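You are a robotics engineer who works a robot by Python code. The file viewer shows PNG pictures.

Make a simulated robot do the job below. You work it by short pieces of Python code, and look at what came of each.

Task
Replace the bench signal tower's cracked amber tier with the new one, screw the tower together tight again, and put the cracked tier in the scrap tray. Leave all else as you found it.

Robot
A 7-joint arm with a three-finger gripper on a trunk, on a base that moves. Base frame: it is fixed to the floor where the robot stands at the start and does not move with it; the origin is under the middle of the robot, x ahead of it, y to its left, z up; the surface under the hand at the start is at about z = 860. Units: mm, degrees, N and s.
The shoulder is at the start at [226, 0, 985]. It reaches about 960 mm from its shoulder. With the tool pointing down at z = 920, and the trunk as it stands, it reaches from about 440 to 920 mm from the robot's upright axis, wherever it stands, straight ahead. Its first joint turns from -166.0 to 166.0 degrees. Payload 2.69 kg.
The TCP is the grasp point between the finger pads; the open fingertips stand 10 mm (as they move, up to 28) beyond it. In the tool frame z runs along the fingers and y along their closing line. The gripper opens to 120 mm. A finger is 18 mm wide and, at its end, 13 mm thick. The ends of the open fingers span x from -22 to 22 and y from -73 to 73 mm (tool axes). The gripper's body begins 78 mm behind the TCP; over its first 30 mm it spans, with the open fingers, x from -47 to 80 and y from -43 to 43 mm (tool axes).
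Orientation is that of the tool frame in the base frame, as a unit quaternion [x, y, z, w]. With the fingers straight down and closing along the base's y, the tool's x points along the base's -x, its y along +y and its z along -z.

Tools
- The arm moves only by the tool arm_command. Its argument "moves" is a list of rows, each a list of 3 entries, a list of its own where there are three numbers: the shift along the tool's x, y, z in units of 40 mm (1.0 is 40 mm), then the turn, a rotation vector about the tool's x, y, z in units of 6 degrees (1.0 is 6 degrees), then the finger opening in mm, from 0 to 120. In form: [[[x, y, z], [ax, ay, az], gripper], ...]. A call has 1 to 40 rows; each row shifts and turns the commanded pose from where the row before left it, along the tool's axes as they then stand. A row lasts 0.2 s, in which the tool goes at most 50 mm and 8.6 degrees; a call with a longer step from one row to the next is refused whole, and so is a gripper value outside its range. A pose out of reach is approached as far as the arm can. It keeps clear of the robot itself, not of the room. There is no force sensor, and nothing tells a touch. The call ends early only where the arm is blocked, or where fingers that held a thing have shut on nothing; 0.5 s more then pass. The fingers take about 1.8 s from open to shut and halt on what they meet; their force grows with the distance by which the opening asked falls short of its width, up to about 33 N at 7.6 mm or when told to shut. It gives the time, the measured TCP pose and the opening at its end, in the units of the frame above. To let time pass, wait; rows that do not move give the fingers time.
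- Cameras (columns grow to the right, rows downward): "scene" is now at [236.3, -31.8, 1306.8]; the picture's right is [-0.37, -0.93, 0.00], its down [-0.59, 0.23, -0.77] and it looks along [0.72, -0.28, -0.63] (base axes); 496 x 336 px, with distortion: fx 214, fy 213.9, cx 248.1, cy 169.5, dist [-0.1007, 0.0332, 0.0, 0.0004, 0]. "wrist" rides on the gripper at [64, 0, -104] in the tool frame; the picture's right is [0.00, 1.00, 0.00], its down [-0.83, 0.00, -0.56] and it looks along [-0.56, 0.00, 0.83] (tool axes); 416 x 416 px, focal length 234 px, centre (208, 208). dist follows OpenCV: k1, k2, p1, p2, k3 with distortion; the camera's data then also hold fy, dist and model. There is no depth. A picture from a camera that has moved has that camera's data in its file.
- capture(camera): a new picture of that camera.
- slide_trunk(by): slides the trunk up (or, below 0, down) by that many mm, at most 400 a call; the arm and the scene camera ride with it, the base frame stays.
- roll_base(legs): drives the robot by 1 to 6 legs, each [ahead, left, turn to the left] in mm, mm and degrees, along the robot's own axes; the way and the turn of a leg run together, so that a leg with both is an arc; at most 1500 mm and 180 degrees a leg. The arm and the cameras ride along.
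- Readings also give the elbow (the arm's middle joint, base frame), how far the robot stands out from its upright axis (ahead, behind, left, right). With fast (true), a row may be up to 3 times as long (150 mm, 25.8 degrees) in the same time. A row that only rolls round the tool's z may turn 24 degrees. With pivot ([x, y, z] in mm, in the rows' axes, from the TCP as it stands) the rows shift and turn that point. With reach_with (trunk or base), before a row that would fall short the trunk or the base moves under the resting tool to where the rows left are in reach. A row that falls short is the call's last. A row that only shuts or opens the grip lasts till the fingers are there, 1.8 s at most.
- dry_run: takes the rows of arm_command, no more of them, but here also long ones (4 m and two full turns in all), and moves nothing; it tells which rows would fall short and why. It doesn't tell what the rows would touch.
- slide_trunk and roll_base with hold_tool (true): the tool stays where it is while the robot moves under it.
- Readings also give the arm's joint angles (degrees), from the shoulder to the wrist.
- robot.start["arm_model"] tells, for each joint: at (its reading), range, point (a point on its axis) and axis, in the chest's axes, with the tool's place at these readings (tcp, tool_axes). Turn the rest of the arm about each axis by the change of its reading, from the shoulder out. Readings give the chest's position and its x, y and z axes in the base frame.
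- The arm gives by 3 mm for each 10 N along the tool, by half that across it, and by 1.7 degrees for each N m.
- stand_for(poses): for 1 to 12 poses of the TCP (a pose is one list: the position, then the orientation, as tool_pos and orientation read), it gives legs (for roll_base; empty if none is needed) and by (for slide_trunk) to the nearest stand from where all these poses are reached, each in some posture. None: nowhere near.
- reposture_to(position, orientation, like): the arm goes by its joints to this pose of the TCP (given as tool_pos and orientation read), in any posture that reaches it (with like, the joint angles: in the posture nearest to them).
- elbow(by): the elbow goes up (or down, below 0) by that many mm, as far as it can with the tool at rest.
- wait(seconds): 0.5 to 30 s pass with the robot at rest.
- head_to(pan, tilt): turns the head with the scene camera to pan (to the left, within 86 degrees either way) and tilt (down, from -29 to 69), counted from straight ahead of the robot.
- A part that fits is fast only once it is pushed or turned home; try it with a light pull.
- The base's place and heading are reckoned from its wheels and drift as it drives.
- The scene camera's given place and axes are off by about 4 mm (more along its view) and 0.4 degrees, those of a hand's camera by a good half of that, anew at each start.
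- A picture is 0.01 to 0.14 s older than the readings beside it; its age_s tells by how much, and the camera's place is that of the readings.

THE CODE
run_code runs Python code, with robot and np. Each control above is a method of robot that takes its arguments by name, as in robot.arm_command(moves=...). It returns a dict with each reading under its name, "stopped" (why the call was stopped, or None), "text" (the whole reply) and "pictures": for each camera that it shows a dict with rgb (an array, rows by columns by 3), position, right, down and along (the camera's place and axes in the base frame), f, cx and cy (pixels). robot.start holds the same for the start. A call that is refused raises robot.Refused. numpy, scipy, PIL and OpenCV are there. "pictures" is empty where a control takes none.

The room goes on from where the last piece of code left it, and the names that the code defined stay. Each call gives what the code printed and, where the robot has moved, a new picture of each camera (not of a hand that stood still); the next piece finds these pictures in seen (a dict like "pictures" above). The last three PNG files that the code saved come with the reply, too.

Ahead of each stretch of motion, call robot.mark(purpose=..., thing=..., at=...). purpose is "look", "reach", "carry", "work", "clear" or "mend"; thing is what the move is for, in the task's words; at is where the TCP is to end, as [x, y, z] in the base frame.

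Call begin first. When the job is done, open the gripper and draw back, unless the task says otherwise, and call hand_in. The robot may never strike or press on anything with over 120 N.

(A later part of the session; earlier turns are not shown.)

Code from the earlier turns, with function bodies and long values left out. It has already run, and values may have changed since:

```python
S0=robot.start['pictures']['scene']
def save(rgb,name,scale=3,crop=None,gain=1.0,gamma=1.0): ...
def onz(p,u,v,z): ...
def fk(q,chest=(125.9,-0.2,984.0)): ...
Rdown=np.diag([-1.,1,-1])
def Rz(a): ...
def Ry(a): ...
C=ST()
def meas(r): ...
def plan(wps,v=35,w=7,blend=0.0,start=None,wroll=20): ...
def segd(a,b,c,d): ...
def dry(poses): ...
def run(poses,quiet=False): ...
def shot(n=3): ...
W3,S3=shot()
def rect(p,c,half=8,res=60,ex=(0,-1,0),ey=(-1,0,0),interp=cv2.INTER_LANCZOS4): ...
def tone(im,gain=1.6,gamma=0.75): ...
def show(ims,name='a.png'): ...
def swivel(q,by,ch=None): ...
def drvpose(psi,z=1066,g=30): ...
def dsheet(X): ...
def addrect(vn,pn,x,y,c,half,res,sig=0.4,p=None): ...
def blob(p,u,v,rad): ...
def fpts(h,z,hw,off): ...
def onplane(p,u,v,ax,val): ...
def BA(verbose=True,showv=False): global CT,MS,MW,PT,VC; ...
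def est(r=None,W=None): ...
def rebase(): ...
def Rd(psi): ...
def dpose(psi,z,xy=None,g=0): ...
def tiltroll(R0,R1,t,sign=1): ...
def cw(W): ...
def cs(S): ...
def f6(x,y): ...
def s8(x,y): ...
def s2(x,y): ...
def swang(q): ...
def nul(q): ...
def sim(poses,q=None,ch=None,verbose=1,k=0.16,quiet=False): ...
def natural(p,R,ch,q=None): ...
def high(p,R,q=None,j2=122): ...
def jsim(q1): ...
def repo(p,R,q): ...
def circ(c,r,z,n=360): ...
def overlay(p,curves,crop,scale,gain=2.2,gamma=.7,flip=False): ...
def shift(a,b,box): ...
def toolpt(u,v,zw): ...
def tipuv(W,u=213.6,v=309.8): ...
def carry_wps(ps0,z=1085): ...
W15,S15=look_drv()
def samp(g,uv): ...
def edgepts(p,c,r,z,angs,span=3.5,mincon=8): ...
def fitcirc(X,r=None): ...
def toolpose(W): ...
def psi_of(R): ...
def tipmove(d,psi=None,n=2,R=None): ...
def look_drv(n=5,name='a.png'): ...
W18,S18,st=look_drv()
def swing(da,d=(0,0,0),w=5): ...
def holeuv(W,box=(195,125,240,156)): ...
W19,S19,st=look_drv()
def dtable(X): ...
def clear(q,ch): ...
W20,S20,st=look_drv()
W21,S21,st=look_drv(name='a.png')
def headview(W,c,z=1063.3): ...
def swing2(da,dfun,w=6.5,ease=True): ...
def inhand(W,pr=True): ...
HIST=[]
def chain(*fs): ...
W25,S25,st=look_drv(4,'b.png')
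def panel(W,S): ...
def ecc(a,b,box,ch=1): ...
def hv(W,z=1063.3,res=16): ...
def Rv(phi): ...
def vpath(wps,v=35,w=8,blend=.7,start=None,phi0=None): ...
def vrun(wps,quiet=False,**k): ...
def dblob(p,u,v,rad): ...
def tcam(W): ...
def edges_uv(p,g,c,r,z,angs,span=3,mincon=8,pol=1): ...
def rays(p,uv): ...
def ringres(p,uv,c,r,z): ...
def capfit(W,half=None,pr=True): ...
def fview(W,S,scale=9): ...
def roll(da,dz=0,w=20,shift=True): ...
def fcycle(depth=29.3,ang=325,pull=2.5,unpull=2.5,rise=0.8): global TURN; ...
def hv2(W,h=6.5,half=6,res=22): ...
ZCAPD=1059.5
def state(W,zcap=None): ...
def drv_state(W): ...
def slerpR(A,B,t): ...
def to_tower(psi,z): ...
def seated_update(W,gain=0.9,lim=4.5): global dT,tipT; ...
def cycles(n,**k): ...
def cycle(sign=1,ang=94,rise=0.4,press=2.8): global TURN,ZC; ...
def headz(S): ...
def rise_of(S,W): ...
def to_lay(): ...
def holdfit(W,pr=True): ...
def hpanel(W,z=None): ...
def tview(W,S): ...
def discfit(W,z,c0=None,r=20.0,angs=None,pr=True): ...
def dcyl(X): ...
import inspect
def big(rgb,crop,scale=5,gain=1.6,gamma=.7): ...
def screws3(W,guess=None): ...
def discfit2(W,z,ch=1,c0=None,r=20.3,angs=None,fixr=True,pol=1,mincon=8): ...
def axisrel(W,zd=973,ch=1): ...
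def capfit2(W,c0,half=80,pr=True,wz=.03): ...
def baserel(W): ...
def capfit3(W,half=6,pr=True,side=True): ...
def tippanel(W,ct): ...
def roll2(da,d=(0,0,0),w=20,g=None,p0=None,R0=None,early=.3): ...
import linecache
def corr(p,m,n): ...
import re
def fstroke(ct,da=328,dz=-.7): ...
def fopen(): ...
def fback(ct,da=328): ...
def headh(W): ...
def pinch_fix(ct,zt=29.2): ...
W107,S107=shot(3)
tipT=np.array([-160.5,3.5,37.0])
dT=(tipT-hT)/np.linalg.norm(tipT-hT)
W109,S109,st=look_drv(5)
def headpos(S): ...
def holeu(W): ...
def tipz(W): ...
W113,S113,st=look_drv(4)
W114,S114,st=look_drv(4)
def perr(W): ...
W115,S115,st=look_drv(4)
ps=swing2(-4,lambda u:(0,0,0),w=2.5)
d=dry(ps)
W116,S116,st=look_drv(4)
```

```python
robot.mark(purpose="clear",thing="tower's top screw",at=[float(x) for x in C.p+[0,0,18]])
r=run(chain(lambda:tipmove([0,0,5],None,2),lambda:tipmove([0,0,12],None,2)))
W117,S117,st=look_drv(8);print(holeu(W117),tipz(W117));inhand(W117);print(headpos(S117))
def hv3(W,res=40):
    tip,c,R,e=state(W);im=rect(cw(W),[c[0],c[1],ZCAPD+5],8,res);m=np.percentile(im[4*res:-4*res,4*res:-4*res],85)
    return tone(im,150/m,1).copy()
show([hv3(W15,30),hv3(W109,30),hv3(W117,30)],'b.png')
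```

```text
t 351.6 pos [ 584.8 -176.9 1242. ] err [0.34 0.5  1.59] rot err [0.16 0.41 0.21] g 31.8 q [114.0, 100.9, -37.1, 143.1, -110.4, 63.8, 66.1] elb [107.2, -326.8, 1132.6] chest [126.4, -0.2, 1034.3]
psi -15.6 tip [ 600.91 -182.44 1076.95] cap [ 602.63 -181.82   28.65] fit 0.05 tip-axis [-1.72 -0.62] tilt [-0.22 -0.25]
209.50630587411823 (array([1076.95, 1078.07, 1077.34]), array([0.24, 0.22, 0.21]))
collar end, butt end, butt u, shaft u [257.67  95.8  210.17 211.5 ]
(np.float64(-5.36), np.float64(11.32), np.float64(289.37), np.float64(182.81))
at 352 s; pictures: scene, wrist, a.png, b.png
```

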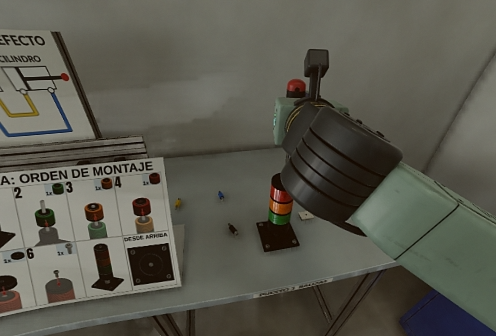

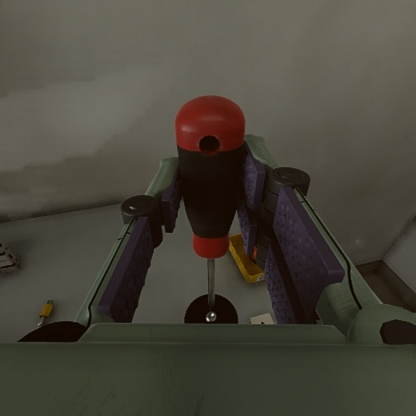

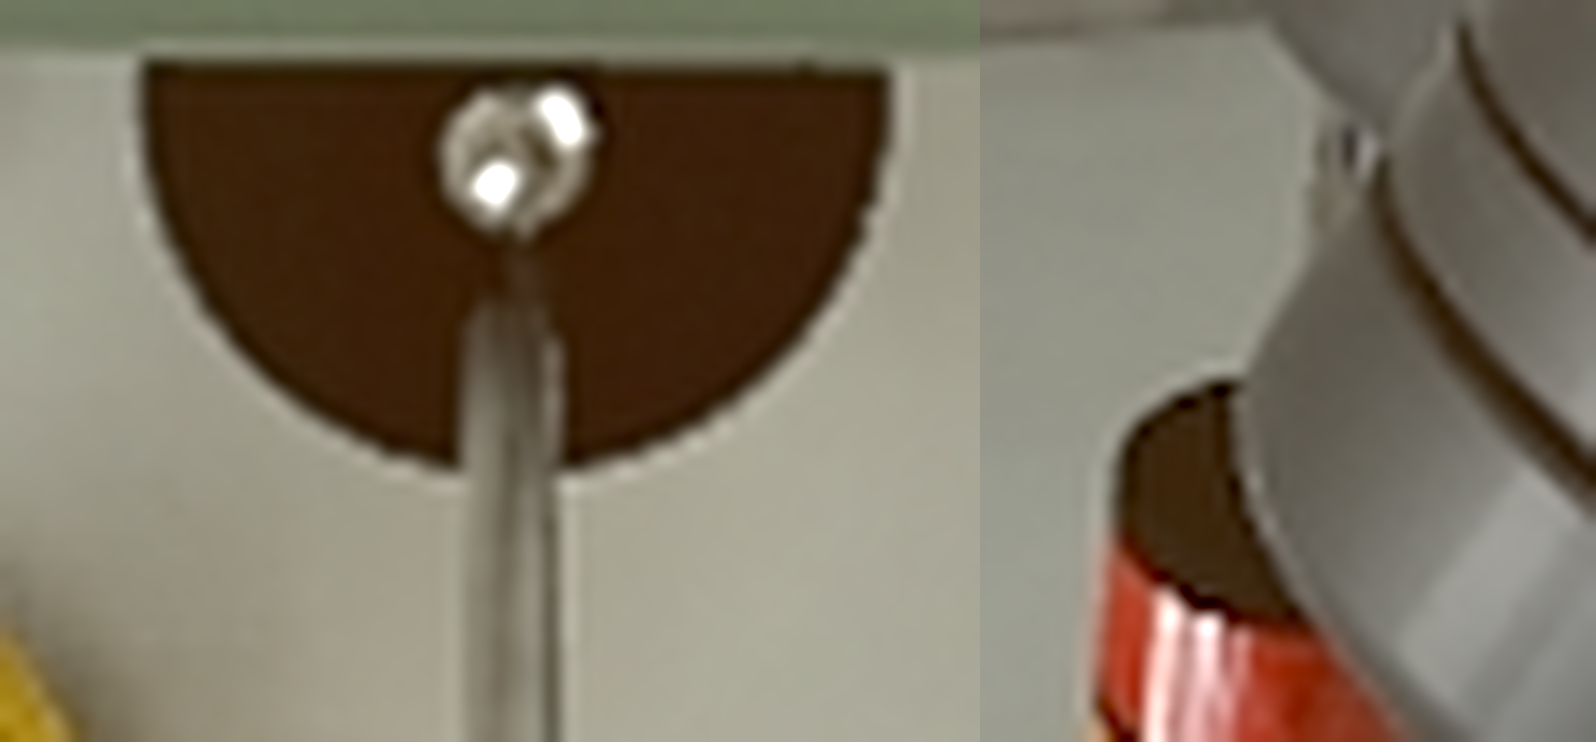

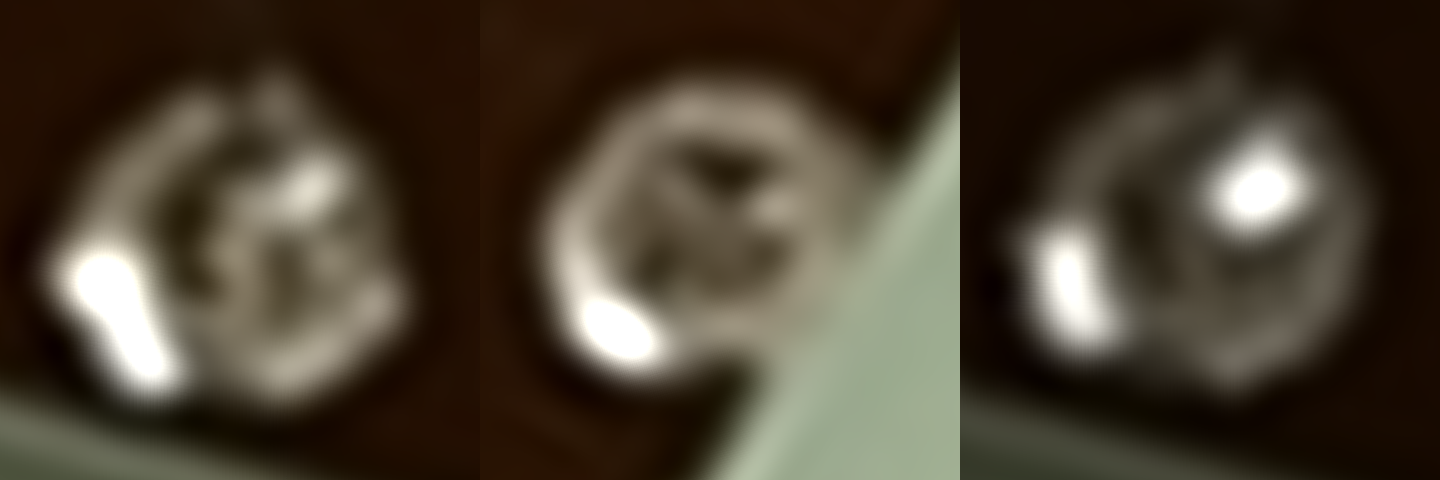

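```python
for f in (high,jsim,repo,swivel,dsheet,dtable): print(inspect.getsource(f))
for k in (4,5,6,7,9,10,11,13,15,70,71,72):
    W=globals()['W%d'%k]
    if 'q' in W: print(k,W['meas'][0],W['q'],np.round(clear(np.array(W['q']),np.array([126,0,1035.]))))
print(tipT,C.r['joint angles'],C.p)
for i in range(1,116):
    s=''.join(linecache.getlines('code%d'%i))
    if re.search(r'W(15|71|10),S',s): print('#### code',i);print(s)
show([big(S0['rgb'],(100,120,400,270),5,1.4)],'a.png');show([big(S109['rgb'],(100,120,400,270),5,1.4)],'b.png')
```

```text
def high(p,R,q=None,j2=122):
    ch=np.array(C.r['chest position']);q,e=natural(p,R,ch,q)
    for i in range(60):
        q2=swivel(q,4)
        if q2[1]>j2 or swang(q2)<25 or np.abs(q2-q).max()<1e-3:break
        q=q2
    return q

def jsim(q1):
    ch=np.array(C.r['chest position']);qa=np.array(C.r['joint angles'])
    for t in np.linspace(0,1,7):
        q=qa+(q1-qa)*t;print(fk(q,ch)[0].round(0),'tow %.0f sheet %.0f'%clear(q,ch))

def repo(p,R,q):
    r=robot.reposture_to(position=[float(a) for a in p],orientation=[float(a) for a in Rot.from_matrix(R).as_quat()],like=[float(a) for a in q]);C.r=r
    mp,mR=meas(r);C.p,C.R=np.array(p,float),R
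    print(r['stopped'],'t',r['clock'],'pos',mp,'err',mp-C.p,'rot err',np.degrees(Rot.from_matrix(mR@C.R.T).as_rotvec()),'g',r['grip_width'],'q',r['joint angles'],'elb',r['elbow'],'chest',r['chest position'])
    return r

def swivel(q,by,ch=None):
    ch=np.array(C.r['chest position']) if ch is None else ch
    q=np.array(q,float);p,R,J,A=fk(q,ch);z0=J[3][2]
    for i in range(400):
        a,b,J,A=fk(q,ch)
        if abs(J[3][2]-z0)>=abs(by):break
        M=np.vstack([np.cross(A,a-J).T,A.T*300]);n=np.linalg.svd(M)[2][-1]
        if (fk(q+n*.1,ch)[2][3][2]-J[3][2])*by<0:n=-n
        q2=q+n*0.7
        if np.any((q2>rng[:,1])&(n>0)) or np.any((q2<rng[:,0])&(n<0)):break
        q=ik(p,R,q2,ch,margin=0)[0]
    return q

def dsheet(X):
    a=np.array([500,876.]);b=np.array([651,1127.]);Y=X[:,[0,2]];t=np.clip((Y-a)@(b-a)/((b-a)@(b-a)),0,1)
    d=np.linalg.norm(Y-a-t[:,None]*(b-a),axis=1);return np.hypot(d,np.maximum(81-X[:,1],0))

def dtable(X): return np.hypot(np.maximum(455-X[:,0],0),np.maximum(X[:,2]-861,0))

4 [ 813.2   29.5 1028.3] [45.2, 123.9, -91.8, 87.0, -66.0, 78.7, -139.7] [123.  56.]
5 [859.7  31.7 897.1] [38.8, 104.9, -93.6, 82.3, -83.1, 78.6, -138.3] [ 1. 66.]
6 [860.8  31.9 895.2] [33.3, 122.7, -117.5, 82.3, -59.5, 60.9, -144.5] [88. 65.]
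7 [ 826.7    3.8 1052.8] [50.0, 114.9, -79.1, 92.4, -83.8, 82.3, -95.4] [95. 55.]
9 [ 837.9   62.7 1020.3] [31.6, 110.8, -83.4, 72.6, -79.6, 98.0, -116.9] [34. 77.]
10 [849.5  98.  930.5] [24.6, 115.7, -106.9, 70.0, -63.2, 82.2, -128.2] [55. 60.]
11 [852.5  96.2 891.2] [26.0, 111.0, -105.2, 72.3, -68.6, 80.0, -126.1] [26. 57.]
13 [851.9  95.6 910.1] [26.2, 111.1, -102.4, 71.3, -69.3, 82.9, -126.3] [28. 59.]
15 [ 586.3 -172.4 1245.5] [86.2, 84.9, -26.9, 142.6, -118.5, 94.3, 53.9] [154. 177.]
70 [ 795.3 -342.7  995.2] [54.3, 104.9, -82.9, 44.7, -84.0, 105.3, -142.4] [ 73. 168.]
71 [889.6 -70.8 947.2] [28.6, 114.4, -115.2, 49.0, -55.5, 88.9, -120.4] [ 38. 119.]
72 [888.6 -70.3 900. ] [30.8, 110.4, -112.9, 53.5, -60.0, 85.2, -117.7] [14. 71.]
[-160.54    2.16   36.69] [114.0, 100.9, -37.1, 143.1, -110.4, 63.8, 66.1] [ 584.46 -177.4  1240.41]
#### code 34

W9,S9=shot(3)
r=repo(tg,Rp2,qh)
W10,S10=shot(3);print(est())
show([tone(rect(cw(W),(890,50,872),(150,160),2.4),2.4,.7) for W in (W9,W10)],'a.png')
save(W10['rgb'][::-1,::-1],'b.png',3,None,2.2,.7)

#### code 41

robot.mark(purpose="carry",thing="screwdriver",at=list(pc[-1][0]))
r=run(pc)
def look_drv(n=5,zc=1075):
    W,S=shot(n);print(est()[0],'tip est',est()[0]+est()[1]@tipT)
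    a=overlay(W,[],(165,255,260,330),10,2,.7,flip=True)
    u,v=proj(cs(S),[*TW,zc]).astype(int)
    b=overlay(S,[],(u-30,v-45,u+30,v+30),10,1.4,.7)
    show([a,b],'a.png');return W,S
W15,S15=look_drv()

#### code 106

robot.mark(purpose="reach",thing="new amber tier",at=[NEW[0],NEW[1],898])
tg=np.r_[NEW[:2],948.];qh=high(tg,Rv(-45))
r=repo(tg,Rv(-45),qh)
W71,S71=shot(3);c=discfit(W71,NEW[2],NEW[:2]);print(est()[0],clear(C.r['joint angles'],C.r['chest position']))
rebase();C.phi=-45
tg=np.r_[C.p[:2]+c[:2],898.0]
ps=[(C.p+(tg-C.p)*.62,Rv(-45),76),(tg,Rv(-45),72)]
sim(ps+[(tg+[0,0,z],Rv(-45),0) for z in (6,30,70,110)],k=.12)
at 352 s; pictures: a.png, b.png
```

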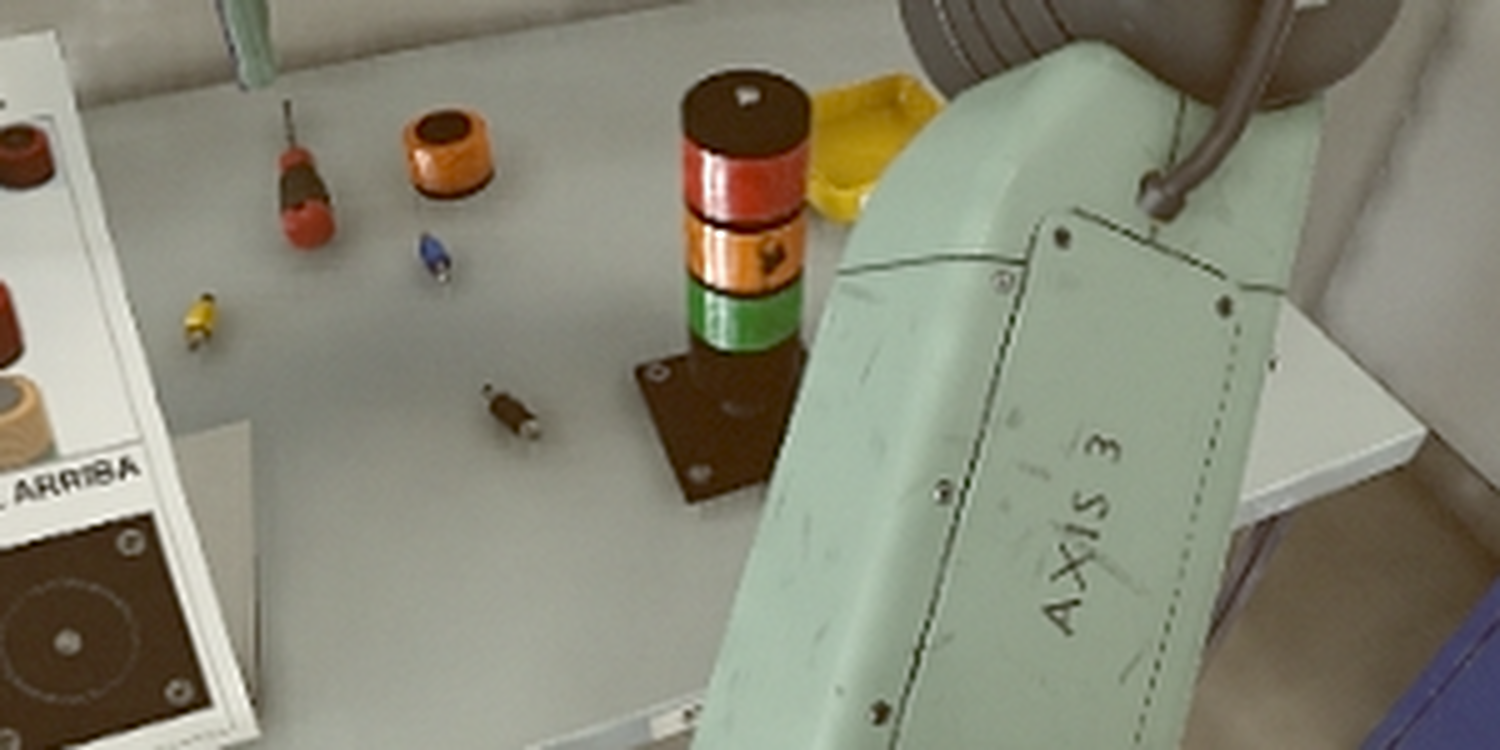

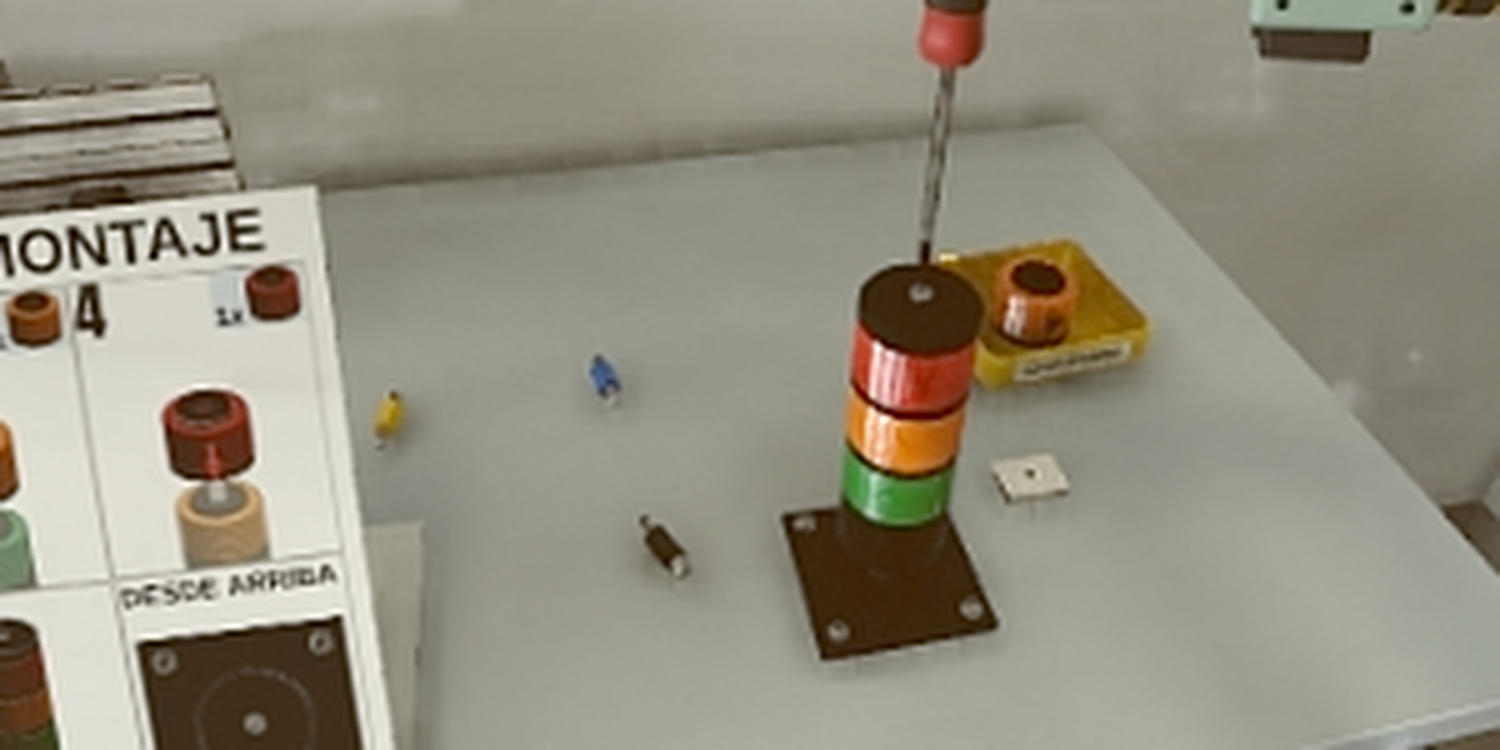

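```python
PT0=np.array([876.,33.,890.5]);RT0=Rz(2)@Ry(-4.3)@Rdown
rebase();Rc=C.R.copy()
wps=[(C.p+[20,8,22],tiltroll(RT0,Rc,.96),0),([740,-85,1225],tiltroll(RT0,Rc,.63),0),([805,-5,1140],tiltroll(RT0,Rc,.28),0),([845,22,1070],RT0,0)]
pr=plan(wps,v=30,w=8.2,blend=.8)
print(len(pr));q=sim(pr,verbose=3,k=.1);print(dry(pr))
T=np.array([p+R@tipT for p,R,g in pr]);print(T[::2].round(0))
X=np.vstack([[p+R@(tipT-s*dT) for s in (0,50,100,200)] for p,R,g in pr]);print('driver clear tower',dcyl(X).min(),'sheet',dsheet(X).min())
qh=high(PT0+[0,0,22],RT0,q);print(qh.round(0),clear(qh,np.array(C.r['chest position'])))
```

```text
27
0 [ 594. -173. 1249.] [ 110.  101.  -36.  141. -109.   68.   61.] e0.0 elb [ 130. -335. 1132.] tow 155 sheet 227
3 [ 644. -145. 1252.] [  97.  107.  -39.  131. -104.   74.   35.] e0.0 elb [ 205. -338. 1163.] tow 163 sheet 220
6 [ 691. -116. 1239.] [ 87. 113. -45. 122. -99.  78.  13.] e0.0 elb [ 265. -321. 1197.] tow 166 sheet 187
9 [ 736.  -86. 1224.] [ 77. 120. -53. 112. -94.  81.  -9.] e0.0 elb [ 320. -288. 1232.] tow 179 sheet 160
12 [ 761.  -60. 1198.] [ 70. 120. -59. 105. -89.  82. -34.] e0.0 elb [ 358. -273. 1233.] tow 182 sheet 132
15 [ 782.  -33. 1170.] [ 61. 121. -65.  97. -84.  86. -58.] e0.0 elb [ 401. -249. 1230.] tow 167 sheet 104
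18 [ 803.   -8. 1142.] [ 50. 120. -71.  87. -81.  92. -82.] e0.0 elb [ 447. -214. 1225.] tow 126 sheet 85
21 [ 820.    5. 1113.] [  43.  116.  -74.   79.  -79.   97. -108.] e0.0 elb [ 481. -195. 1202.] tow 85 sheet 83
24 [ 837.   16. 1084.] [  35.  112.  -76.   67.  -79.  103. -135.] e0.0 elb [ 515. -162. 1180.] tow 49 sheet 97
26 [ 845.   22. 1070.] [  30.  111.  -78.   60.  -79.  107. -149.] e0.0 elb [ 532. -138. 1171.] tow 38 sheet 110
   min clear [38.26 81.71] max err 0.0
every row is in reach
[[ 603. -186. 1085.]
 [ 614. -203. 1100.]
 [ 629. -217. 1108.]
 [ 652. -228. 1125.]
 [ 682. -234. 1149.]
 [ 719. -232. 1167.]
 [ 762. -222. 1173.]
 [ 808. -203. 1175.]
 [ 855. -175. 1172.]
 [ 901. -139. 1162.]
 [ 944.  -99. 1138.]
 [ 978.  -55. 1107.]
 [ 999.   -7. 1073.]
 [1008.   30. 1045.]]
driver clear tower 18.985478508855522 sheet 150.35020811276215
[  24.  121. -124.   66.  -49.   73. -155.] (np.float64(78.05559418448931), np.float64(84.66376716528089))
at 352 s; pictures: scene, wrist
```

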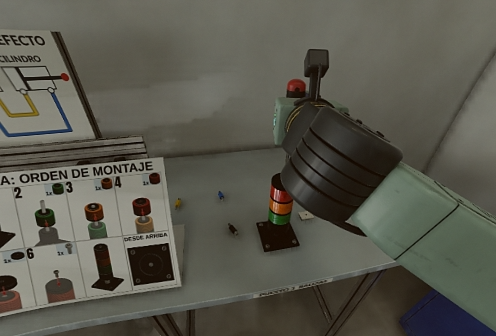

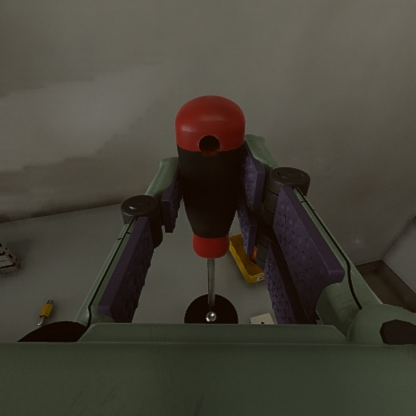

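```python
wps=[(C.p+[20,8,24],tiltroll(RT0,Rc,.96),0),([735,-85,1235],tiltroll(RT0,Rc,.63),0),([795,-10,1175],tiltroll(RT0,Rc,.28),0),([830,20,1115],RT0,0)]
pr=plan(wps,v=30,w=8.2,blend=.8)
q=sim(pr,verbose=0,k=.16);d=dry(pr);print(d)
assert d.startswith('every') and sim.m.min()>35
robot.mark(purpose="carry",thing="screwdriver",at=[float(x) for x in PT0])
r=run(pr)
W118,S118=shot(3);inhand(W118)
tg=PT0+[0,0,28];qh=high(tg,RT0);print(qh.round(0));jsim(qh)
qa=np.array(C.r['joint angles']);ch=np.array(C.r['chest position'])
for t in np.linspace(0,1,6):
    p,R,_,_=fk(qa+(qh-qa)*t,ch);print((p+R@tipT).round(0))
```

```text
26 [ 830.   20. 1115.] [  30.  114.  -75.   57.  -79.  111. -149.] e0.0 elb [ 525. -132. 1190.] tow 59 sheet 120
   min clear [ 59.46 104.91] max err 0.0
every row is in reach
t 358.1 pos [ 831.1   21.1 1119. ] err [1.1 1.1 4. ] rot err [ 0.17 -0.51 -0.27] g 31.8 q [29.5, 112.9, -72.0, 57.3, -81.4, 112.5, -148.7] elb [523.8, -131.9, 1183.9] chest [126.3, -0.2, 1034.8]
collar end, butt end, butt u, shaft u [257.56  95.82 209.89 211.96]
[  24.  122. -124.   65.  -48.   74. -155.]
[ 831.   19. 1118.] tow 54 sheet 122
[ 842.   39. 1086.] tow 58 sheet 107
[ 851.   53. 1052.] tow 63 sheet 101
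[ 858.   59. 1017.] tow 68 sheet 104
[865.  58. 982.] tow 72 sheet 100
[870.  50. 949.] tow 77 sheet 94
[876.  33. 918.] tow 83 sheet 91
[ 993.   27. 1095.]
[1006.   57. 1056.]
[1016.   74. 1013.]
[1024.   78.  970.]
[1031.   67.  929.]
[1039.   41.  894.]
at 358 s; pictures: scene, wrist
```

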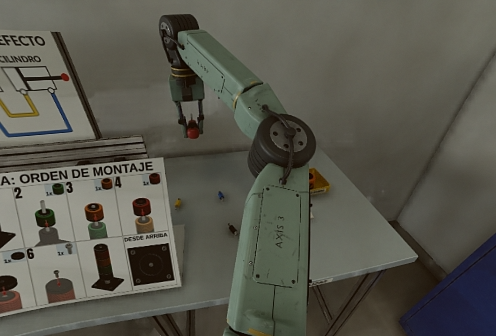

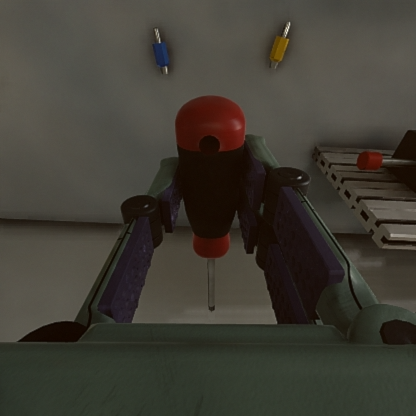

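```python
print(onz(cw(W118),315,147,861))
tg=PT0+[0,0,32];qh=high(tg,RT0)
r=repo(tg,RT0,qh)
W119,S119=shot(3);inhand(W119);print(est()[0],clear(C.r['joint angles'],C.r['chest position']))
rebase()
p=np.r_[PT0[:2],891.0];ps=[(C.p+(p-C.p)*.5,RT0,0),(C.p+(p-C.p)*.87,RT0,0),(p,RT0,0)]
sim(ps,k=.16)
```

```text
[914.83 192.68 861.  ]
None t 359.7 pos [875.3  33.1 922.6] err [-0.7  0.1  0.1] rot err [ 0.15 -0.17  0.3 ] g 31.8 q [28.9, 112.9, -106.1, 65.2, -64.7, 82.2, -149.9] elb [534.0, -132.6, 1164.8] chest [126.2, -0.2, 1034.6]
collar end, butt end, butt u, shaft u [257.72  96.05 209.84 211.44]
[876.2   33.03 922.31] (np.float64(33.29688193707632), np.float64(94.66439244050525))
0 [876.  33. 907.] [  30.  109. -102.   66.  -70.   84. -148.] e0.0 elb [ 541. -141. 1145.] tow 11 sheet 79
1 [876.  33. 895.] [  30.  106.  -99.   67.  -74.   85. -147.] e0.0 elb [ 544. -146. 1129.] tow -5 sheet 67
2 [876.  33. 891.] [  31.  104.  -97.   67.  -77.   86. -147.] e0.0 elb [ 545. -149. 1119.] tow -15 sheet 63
   min clear [-15.33  63.16] max err 0.0
at 360 s; pictures: scene, wrist
```

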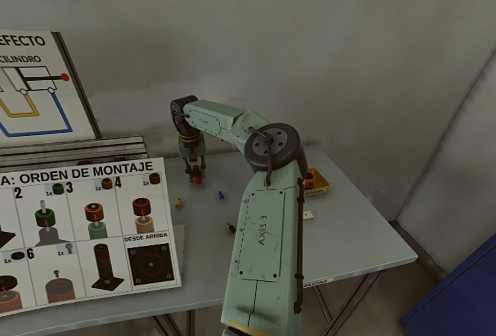

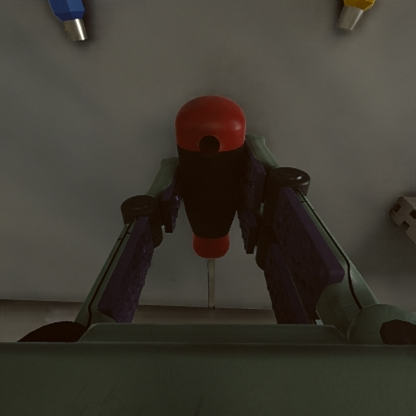

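```python
r=robot.elbow(by=55);C.r=r;print(r['stopped'],r['tool_pos'],r['joint angles'],r['elbow'],clear(r['joint angles'],r['chest position']))
rebase();print(C.p)
p=np.r_[PT0[:2],891.0];ps=[(C.p+(p-C.p)*.55,RT0,0),(C.p+(p-C.p)*.88,RT0,0),(p,RT0,0)]
sim(ps+[ps[-1],(p+[0,0,20],RT0,48),(p+[0,0,60],RT0,48),(p+[-10,0,100],RT0,48)],k=.16)
sim(ps+[ps[-1],(p+[0,0,20],RT0,48),(p+[0,0,60],RT0,48),(p+[-10,0,100],RT0,48)],k=.06)
```

```text
None [875.3, 33.3, 922.4] [23.0, 123.3, -127.3, 65.2, -44.8, 72.7, -156.8] [525.0, -98.7, 1214.7] (np.float64(92.35347385260494), np.float64(93.58595424675693))
[876.08  33.15 922.03]
0 [876.  33. 905.] [  26.  118. -118.   66.  -55.   75. -152.] e0.0 elb [ 532. -117. 1189.] tow 60 sheet 77
1 [876.  33. 895.] [  28.  113. -111.   67.  -62.   78. -150.] e0.0 elb [ 537. -130. 1166.] tow 34 sheet 67
2 [876.  33. 891.] [  30.  110. -106.   67.  -68.   80. -148.] e0.0 elb [ 541. -139. 1149.] tow 15 sheet 63
3 [876.  33. 891.] [  30.  107. -102.   67.  -72.   83. -147.] e0.0 elb [ 543. -144. 1136.] tow 1 sheet 63
4 [876.  33. 911.] [  30.  107.  -98.   66.  -74.   86. -147.] e0.0 elb [ 543. -144. 1134.] tow 0 sheet 83
5 [876.  33. 951.] [  30.  108.  -93.   63.  -75.   91. -148.] e0.0 elb [ 542. -139. 1144.] tow 10 sheet 107
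6 [866.  33. 991.] [  30.  110.  -89.   63.  -75.   96. -148.] e0.0 elb [ 537. -139. 1157.] tow 23 sheet 114
   min clear [ 0.02 63.16] max err 0.0
0 [876.  33. 905.] [  24.  121. -124.   66.  -49.   72. -155.] e0.0 elb [ 530. -105. 1202.] tow 76 sheet 77
1 [876.  33. 895.] [  25.  119. -121.   67.  -52.   73. -153.] e0.0 elb [ 533. -113. 1191.] tow 63 sheet 67
2 [876.  33. 891.] [  26.  117. -119.   67.  -55.   74. -152.] e0.0 elb [ 535. -119. 1183.] tow 53 sheet 63
3 [876.  33. 891.] [  27.  115. -116.   67.  -58.   75. -151.] e0.0 elb [ 536. -123. 1176.] tow 45 sheet 63
4 [876.  33. 911.] [  28.  115. -112.   66.  -60.   78. -151.] e0.0 elb [ 534. -125. 1178.] tow 47 sheet 83
5 [876.  33. 951.] [  28.  117. -109.   63.  -60.   83. -152.] e0.0 elb [ 531. -123. 1186.] tow 56 sheet 106
6 [866.  33. 991.] [  29.  118. -105.   63.  -60.   87. -151.] e0.0 elb [ 524. -125. 1199.] tow 70 sheet 116
   min clear [45.35 63.16] max err 0.0
at 361 s; pictures: scene, wrist
```

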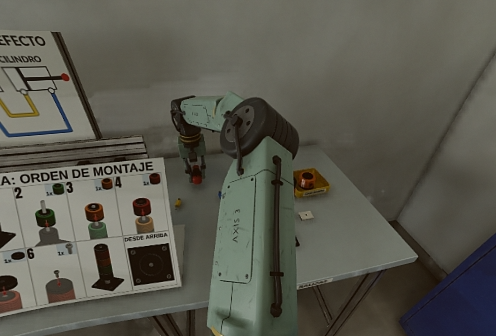

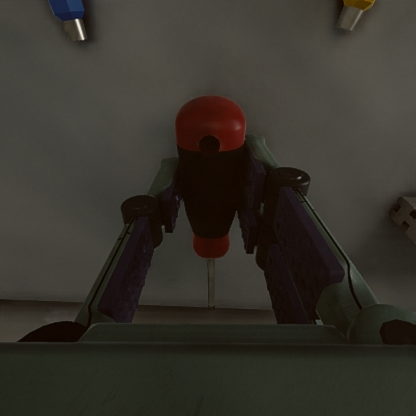

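```python
ps=[(C.p+(p-C.p)*.72,RT0,0),(p,RT0,0)]
r=run(ps);print(est()[0],clear(r['joint angles'],r['chest position']))
W120,S120=shot(3);inhand(W120)
save(np.hstack([W['rgb'][::-1,::-1][80:330,150:265] for W in (W107,W119,W120)]),'a.png',4,None,2.2,0.7)
```

```text
t 361.5 pos [875.   34.7 892.5] err [-1.   1.7  1.5] rot err [ 0.16 -0.05 -0.16] g 31.8 q [24.5, 119.9, -124.4, 67.1, -49.6, 71.2, -153.8] elb [530.6, -106.1, 1196.3] chest [126.5, -0.2, 1034.8]
[875.18  34.01 891.86] (np.float64(70.46027201709404), np.float64(64.76711377460128))
collar end, butt end, butt u, shaft u [257.73  97.03 209.5  213.24]
at 362 s; pictures: scene, wrist, a.png
```

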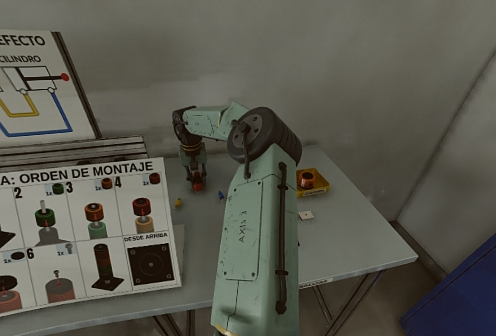

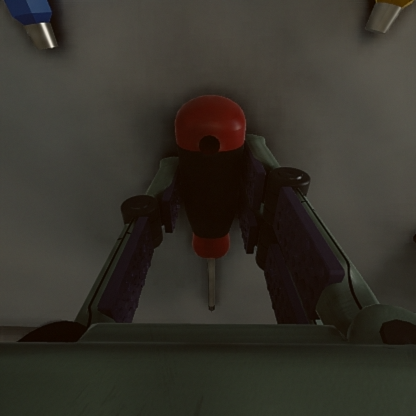

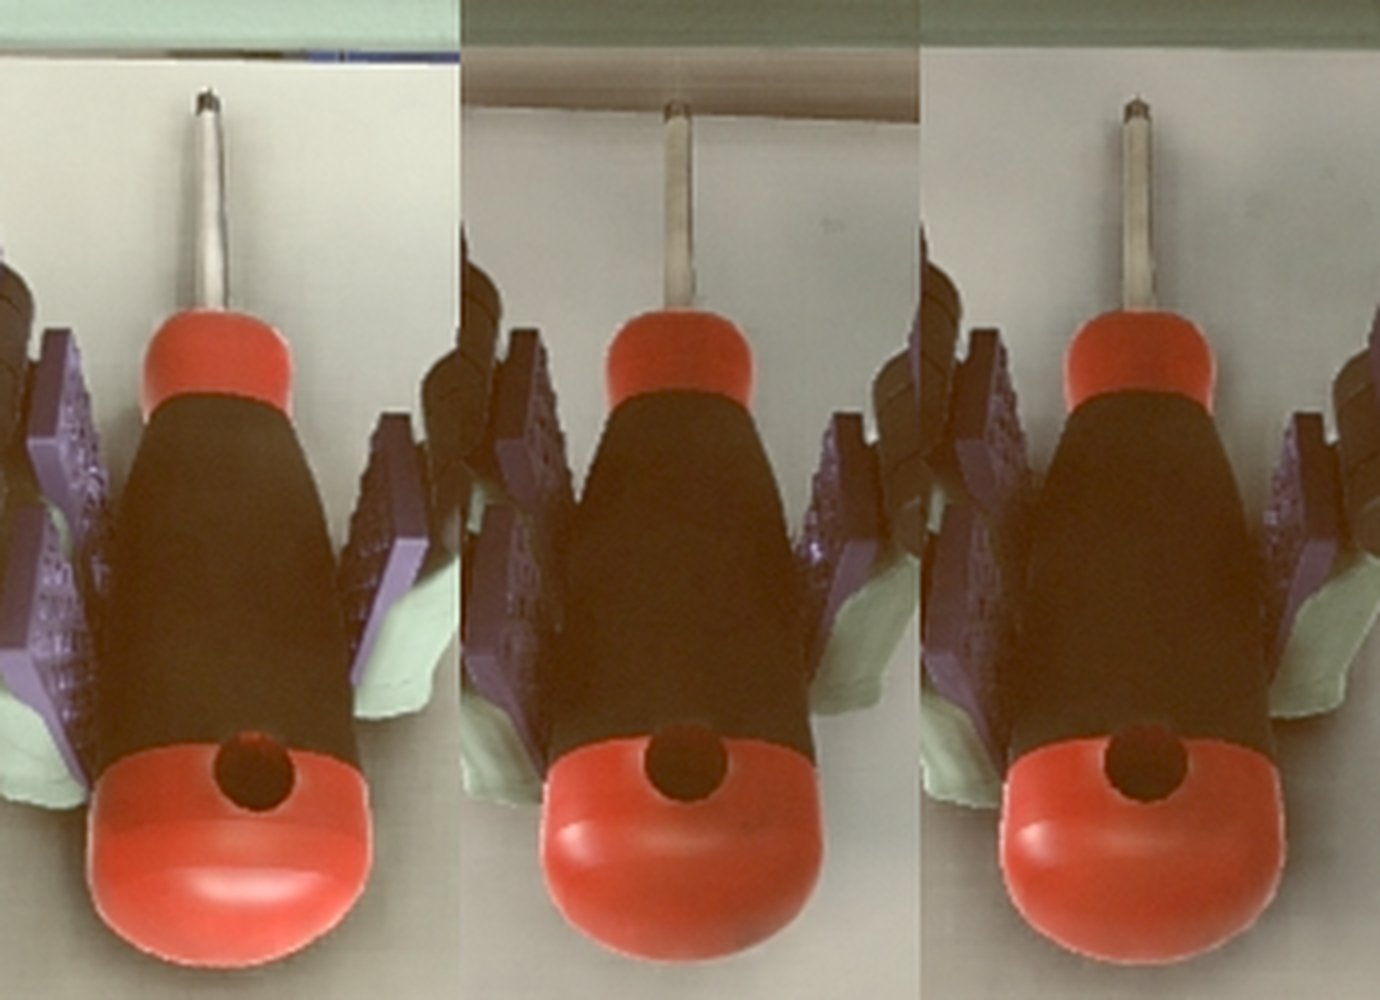

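```python
p=C.p+[0,-1,-1.8]
r=run([(p,RT0,0)])
robot.mark(purpose="clear",thing="screwdriver",at=[700,-20,1150])
r=run([(p,RT0,46)]);print(est()[0],clear(r['joint angles'],r['chest position']))
W121,S121=shot(3);inhand(W121)
rebase()
pu=plan([(C.p+[0,0,70],RT0,46),([835,25,1080],RT0,70),([720,-10,1160],Rv(0),70)],v=42,blend=.5)
sim(pu,k=.16);sim(pu,k=.08,verbose=0);print(dry(pu))
```

```text
t 362.0 pos [875.3  32.  889.2] err [-0.7  0.   0. ] rot err [ 0.16 -0.05 -0.16] g 31.8 q [25.1, 119.1, -123.0, 67.3, -51.1, 71.6, -153.2] elb [531.4, -109.5, 1192.3] chest [126.5, -0.3, 1035.7]
t 362.8 pos [875.4  32.3 889. ] err [-0.6  0.3 -0.2] rot err [ 0.16 -0.05 -0.16] g 45.8 q [25.1, 119.1, -123.0, 67.3, -51.1, 71.5, -153.2] elb [531.4, -109.5, 1192.3] chest [126.4, -0.2, 1035.7]
[875.2   32.21 889.07] (np.float64(66.3917484974663), np.float64(63.280289807645545))
collar end, butt end, butt u, shaft u [256.71  95.8  210.32 212.26]
0 [875.  32. 908.] [  28.  116. -114.   67.  -58.   77. -151.] e0.0 elb [ 533. -125. 1181.] tow 50 sheet 80
1 [874.  32. 946.] [  29.  115. -106.   64.  -63.   84. -151.] e0.0 elb [ 532. -130. 1179.] tow 47 sheet 106
2 [867.  31. 983.] [  30.  115.  -99.   63.  -66.   90. -150.] e0.0 elb [ 529. -135. 1181.] tow 49 sheet 115
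3 [ 855.   29. 1019.] [  31.  115.  -93.   63.  -68.   95. -149.] e0.0 elb [ 524. -140. 1186.] tow 55 sheet 108
4 [ 843.   26. 1054.] [  32.  116.  -88.   63.  -70.  100. -148.] e0.0 elb [ 520. -142. 1193.] tow 62 sheet 102
5 [ 824.   22. 1085.] [  34.  116.  -83.   64.  -71.  104. -147.] e0.0 elb [ 512. -149. 1200.] tow 70 sheet 100
6 [ 796.   13. 1107.] [  37.  117.  -78.   68.  -70.  108. -144.] e0.0 elb [ 500. -165. 1205.] tow 79 sheet 100
7 [ 765.    4. 1128.] [  41.  117.  -73.   72.  -69.  112. -141.] e0.0 elb [ 488. -180. 1209.] tow 87 sheet 108
8 [ 735.   -5. 1149.] [  44.  118.  -69.   75.  -66.  115. -139.] e0.0 elb [ 473. -193. 1217.] tow 102 sheet 109
9 [ 720.  -10. 1160.] [  46.  120.  -69.   76.  -63.  115. -139.] e0.0 elb [ 460. -198. 1229.] tow 119 sheet 113
   min clear [46.91 80.21] max err 0.0
9 [ 720.  -10. 1160.] [  48.  123.  -72.   76.  -60.  112. -140.] e0.0 elb [ 451. -196. 1241.] tow 135 sheet 113
   min clear [62.03 80.21] max err 0.0
every row is in reach
at 363 s; pictures: scene, wrist
```

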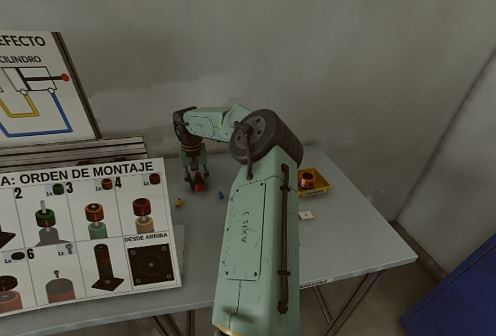

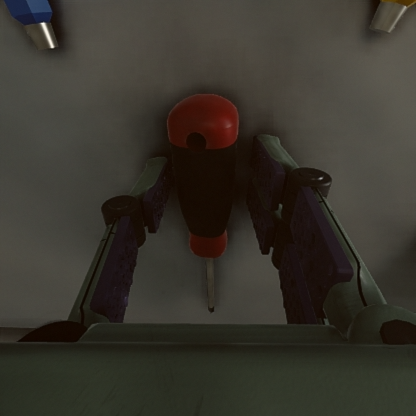

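```python
pu=plan([(C.p+[0,-1,70],RT0,50),([825,20,1090],RT0,90),([600,-50,1190],Rv(0),90)],v=42,blend=.6)
sim(pu,k=.16,verbose=0);d=dry(pu);print(d)
assert d.startswith('every') and sim.m.min()>35
robot.mark(purpose="clear",thing="screwdriver",at=[600,-50,1190])
r=run(pu)
W122,S122=shot(6)
print(headpos(S122))
show(np.vstack([big(S3['rgb'],(160,150,360,260),6,1.4),big(S122['rgb'],(160,150,360,260),6,1.4)]),'a.png')
save(W122['rgb'][::-1,::-1],'b.png',3,None,1.8,.75)
```

```text
12 [ 600.  -50. 1190.] [  68.  124.  -56.   94.  -50.  115. -134.] e0.0 elb [ 359. -258. 1252.] tow 181 sheet 152
   min clear [47.72 80.58] max err 0.0
would fall short: row 13 (row 13: the arm would meet the robot's body; short by 4.0 mm and 0.0 degrees; another posture of the arm reaches the last pose; with reach_with the robot looks for a place from which the rows are in reach)
Traceback (most recent call last):
  File "code175", line 3, in <module>
    assert d.startswith('every') and sim.m.min()>35
           ^^^^^^^^^^^^^^^^^^^^^^^^^^^^^^^^^^^^^^^^
AssertionError
at 363 s; pictures: scene, wrist
```

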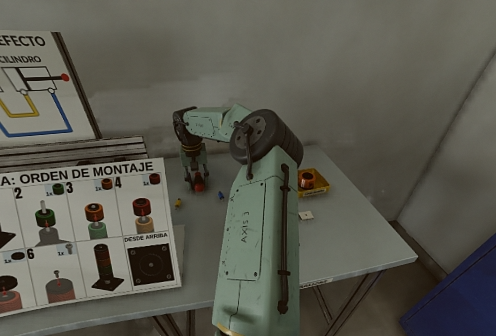

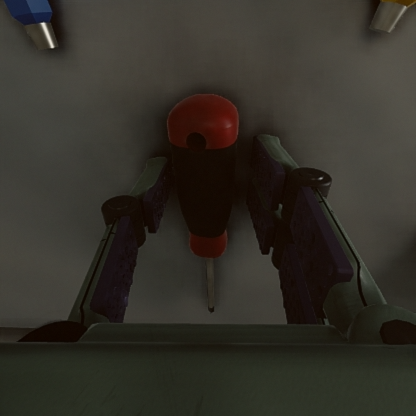

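```python
pu=plan([(C.p+[0,-1,70],RT0,50),([825,20,1085],RT0,90),([620,-45,1150],Rv(0),90)],v=42,blend=.6)
sim(pu,k=.16,verbose=0);d=dry(pu);print(d)
assert d.startswith('every') and sim.m.min()>35
robot.mark(purpose="clear",thing="screwdriver",at=[620,-45,1150])
r=run(pu)
W122,S122=shot(6)
print(headpos(S122))
show(np.vstack([big(S3['rgb'],(160,150,360,260),6,1.4),big(S122['rgb'],(160,150,360,260),6,1.4)]),'a.png')
save(W122['rgb'][::-1,::-1],'b.png',3,None,1.8,.75)
```

```text
11 [ 620.  -45. 1150.] [  64.  117.  -57.   97.  -56.  115. -131.] e0.0 elb [ 391. -268. 1215.] tow 149 sheet 117
   min clear [47.94 80.81] max err 0.0
every row is in reach
t 365.6 pos [ 623.   -44.3 1153.4] err [3.  0.7 3.4] rot err [ 0.   -0.11  0.  ] g 89.7 q [64.7, 119.4, -58.9, 96.0, -54.4, 113.2, -132.7] elb [384.1, -262.0, 1226.7] chest [126.4, -0.2, 1034.8]
(np.float64(5.03), np.float64(-0.35), np.float64(284.29), np.float64(178.44))
at 366 s; pictures: scene, wrist, a.png, b.png
```

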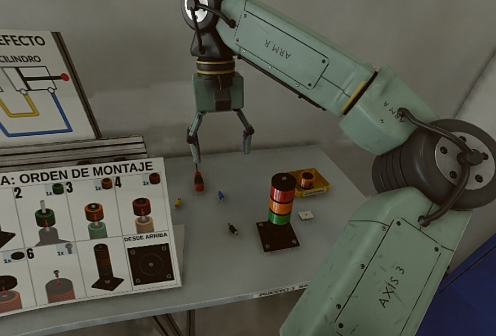

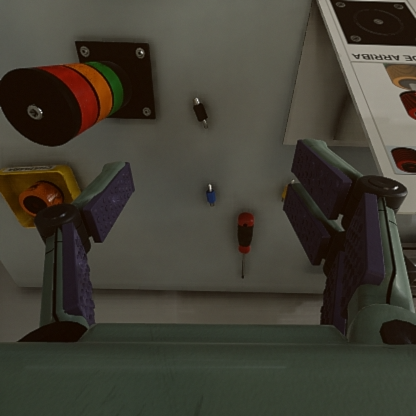

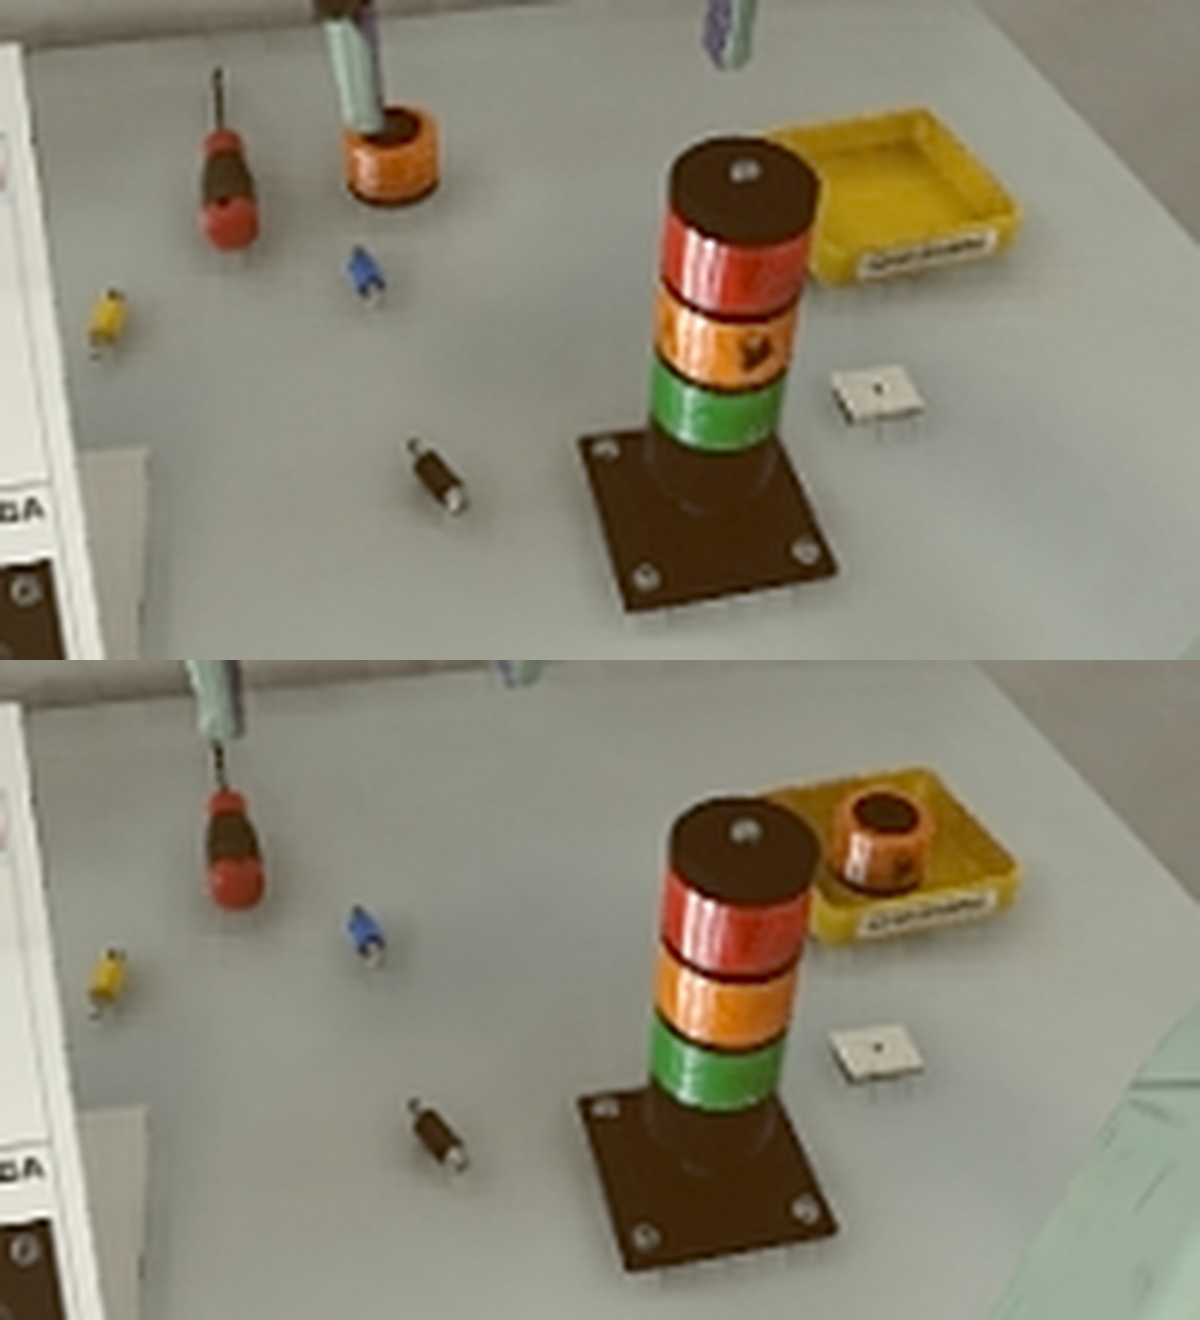

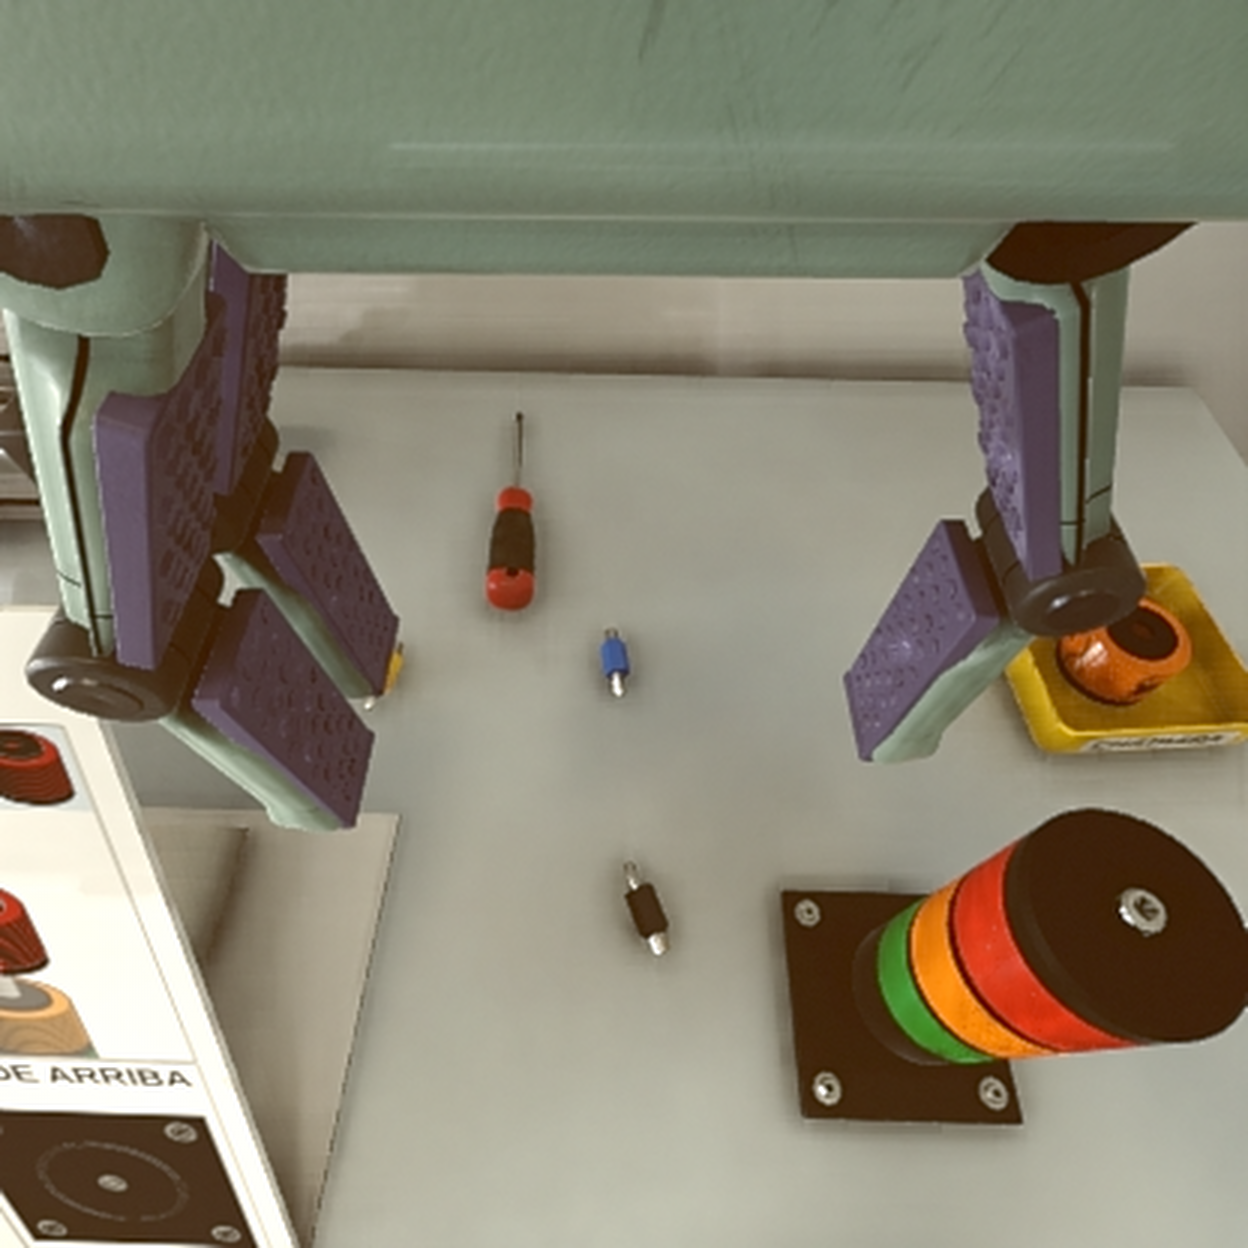

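Request:
hand_in()

```text
Handed in.
```

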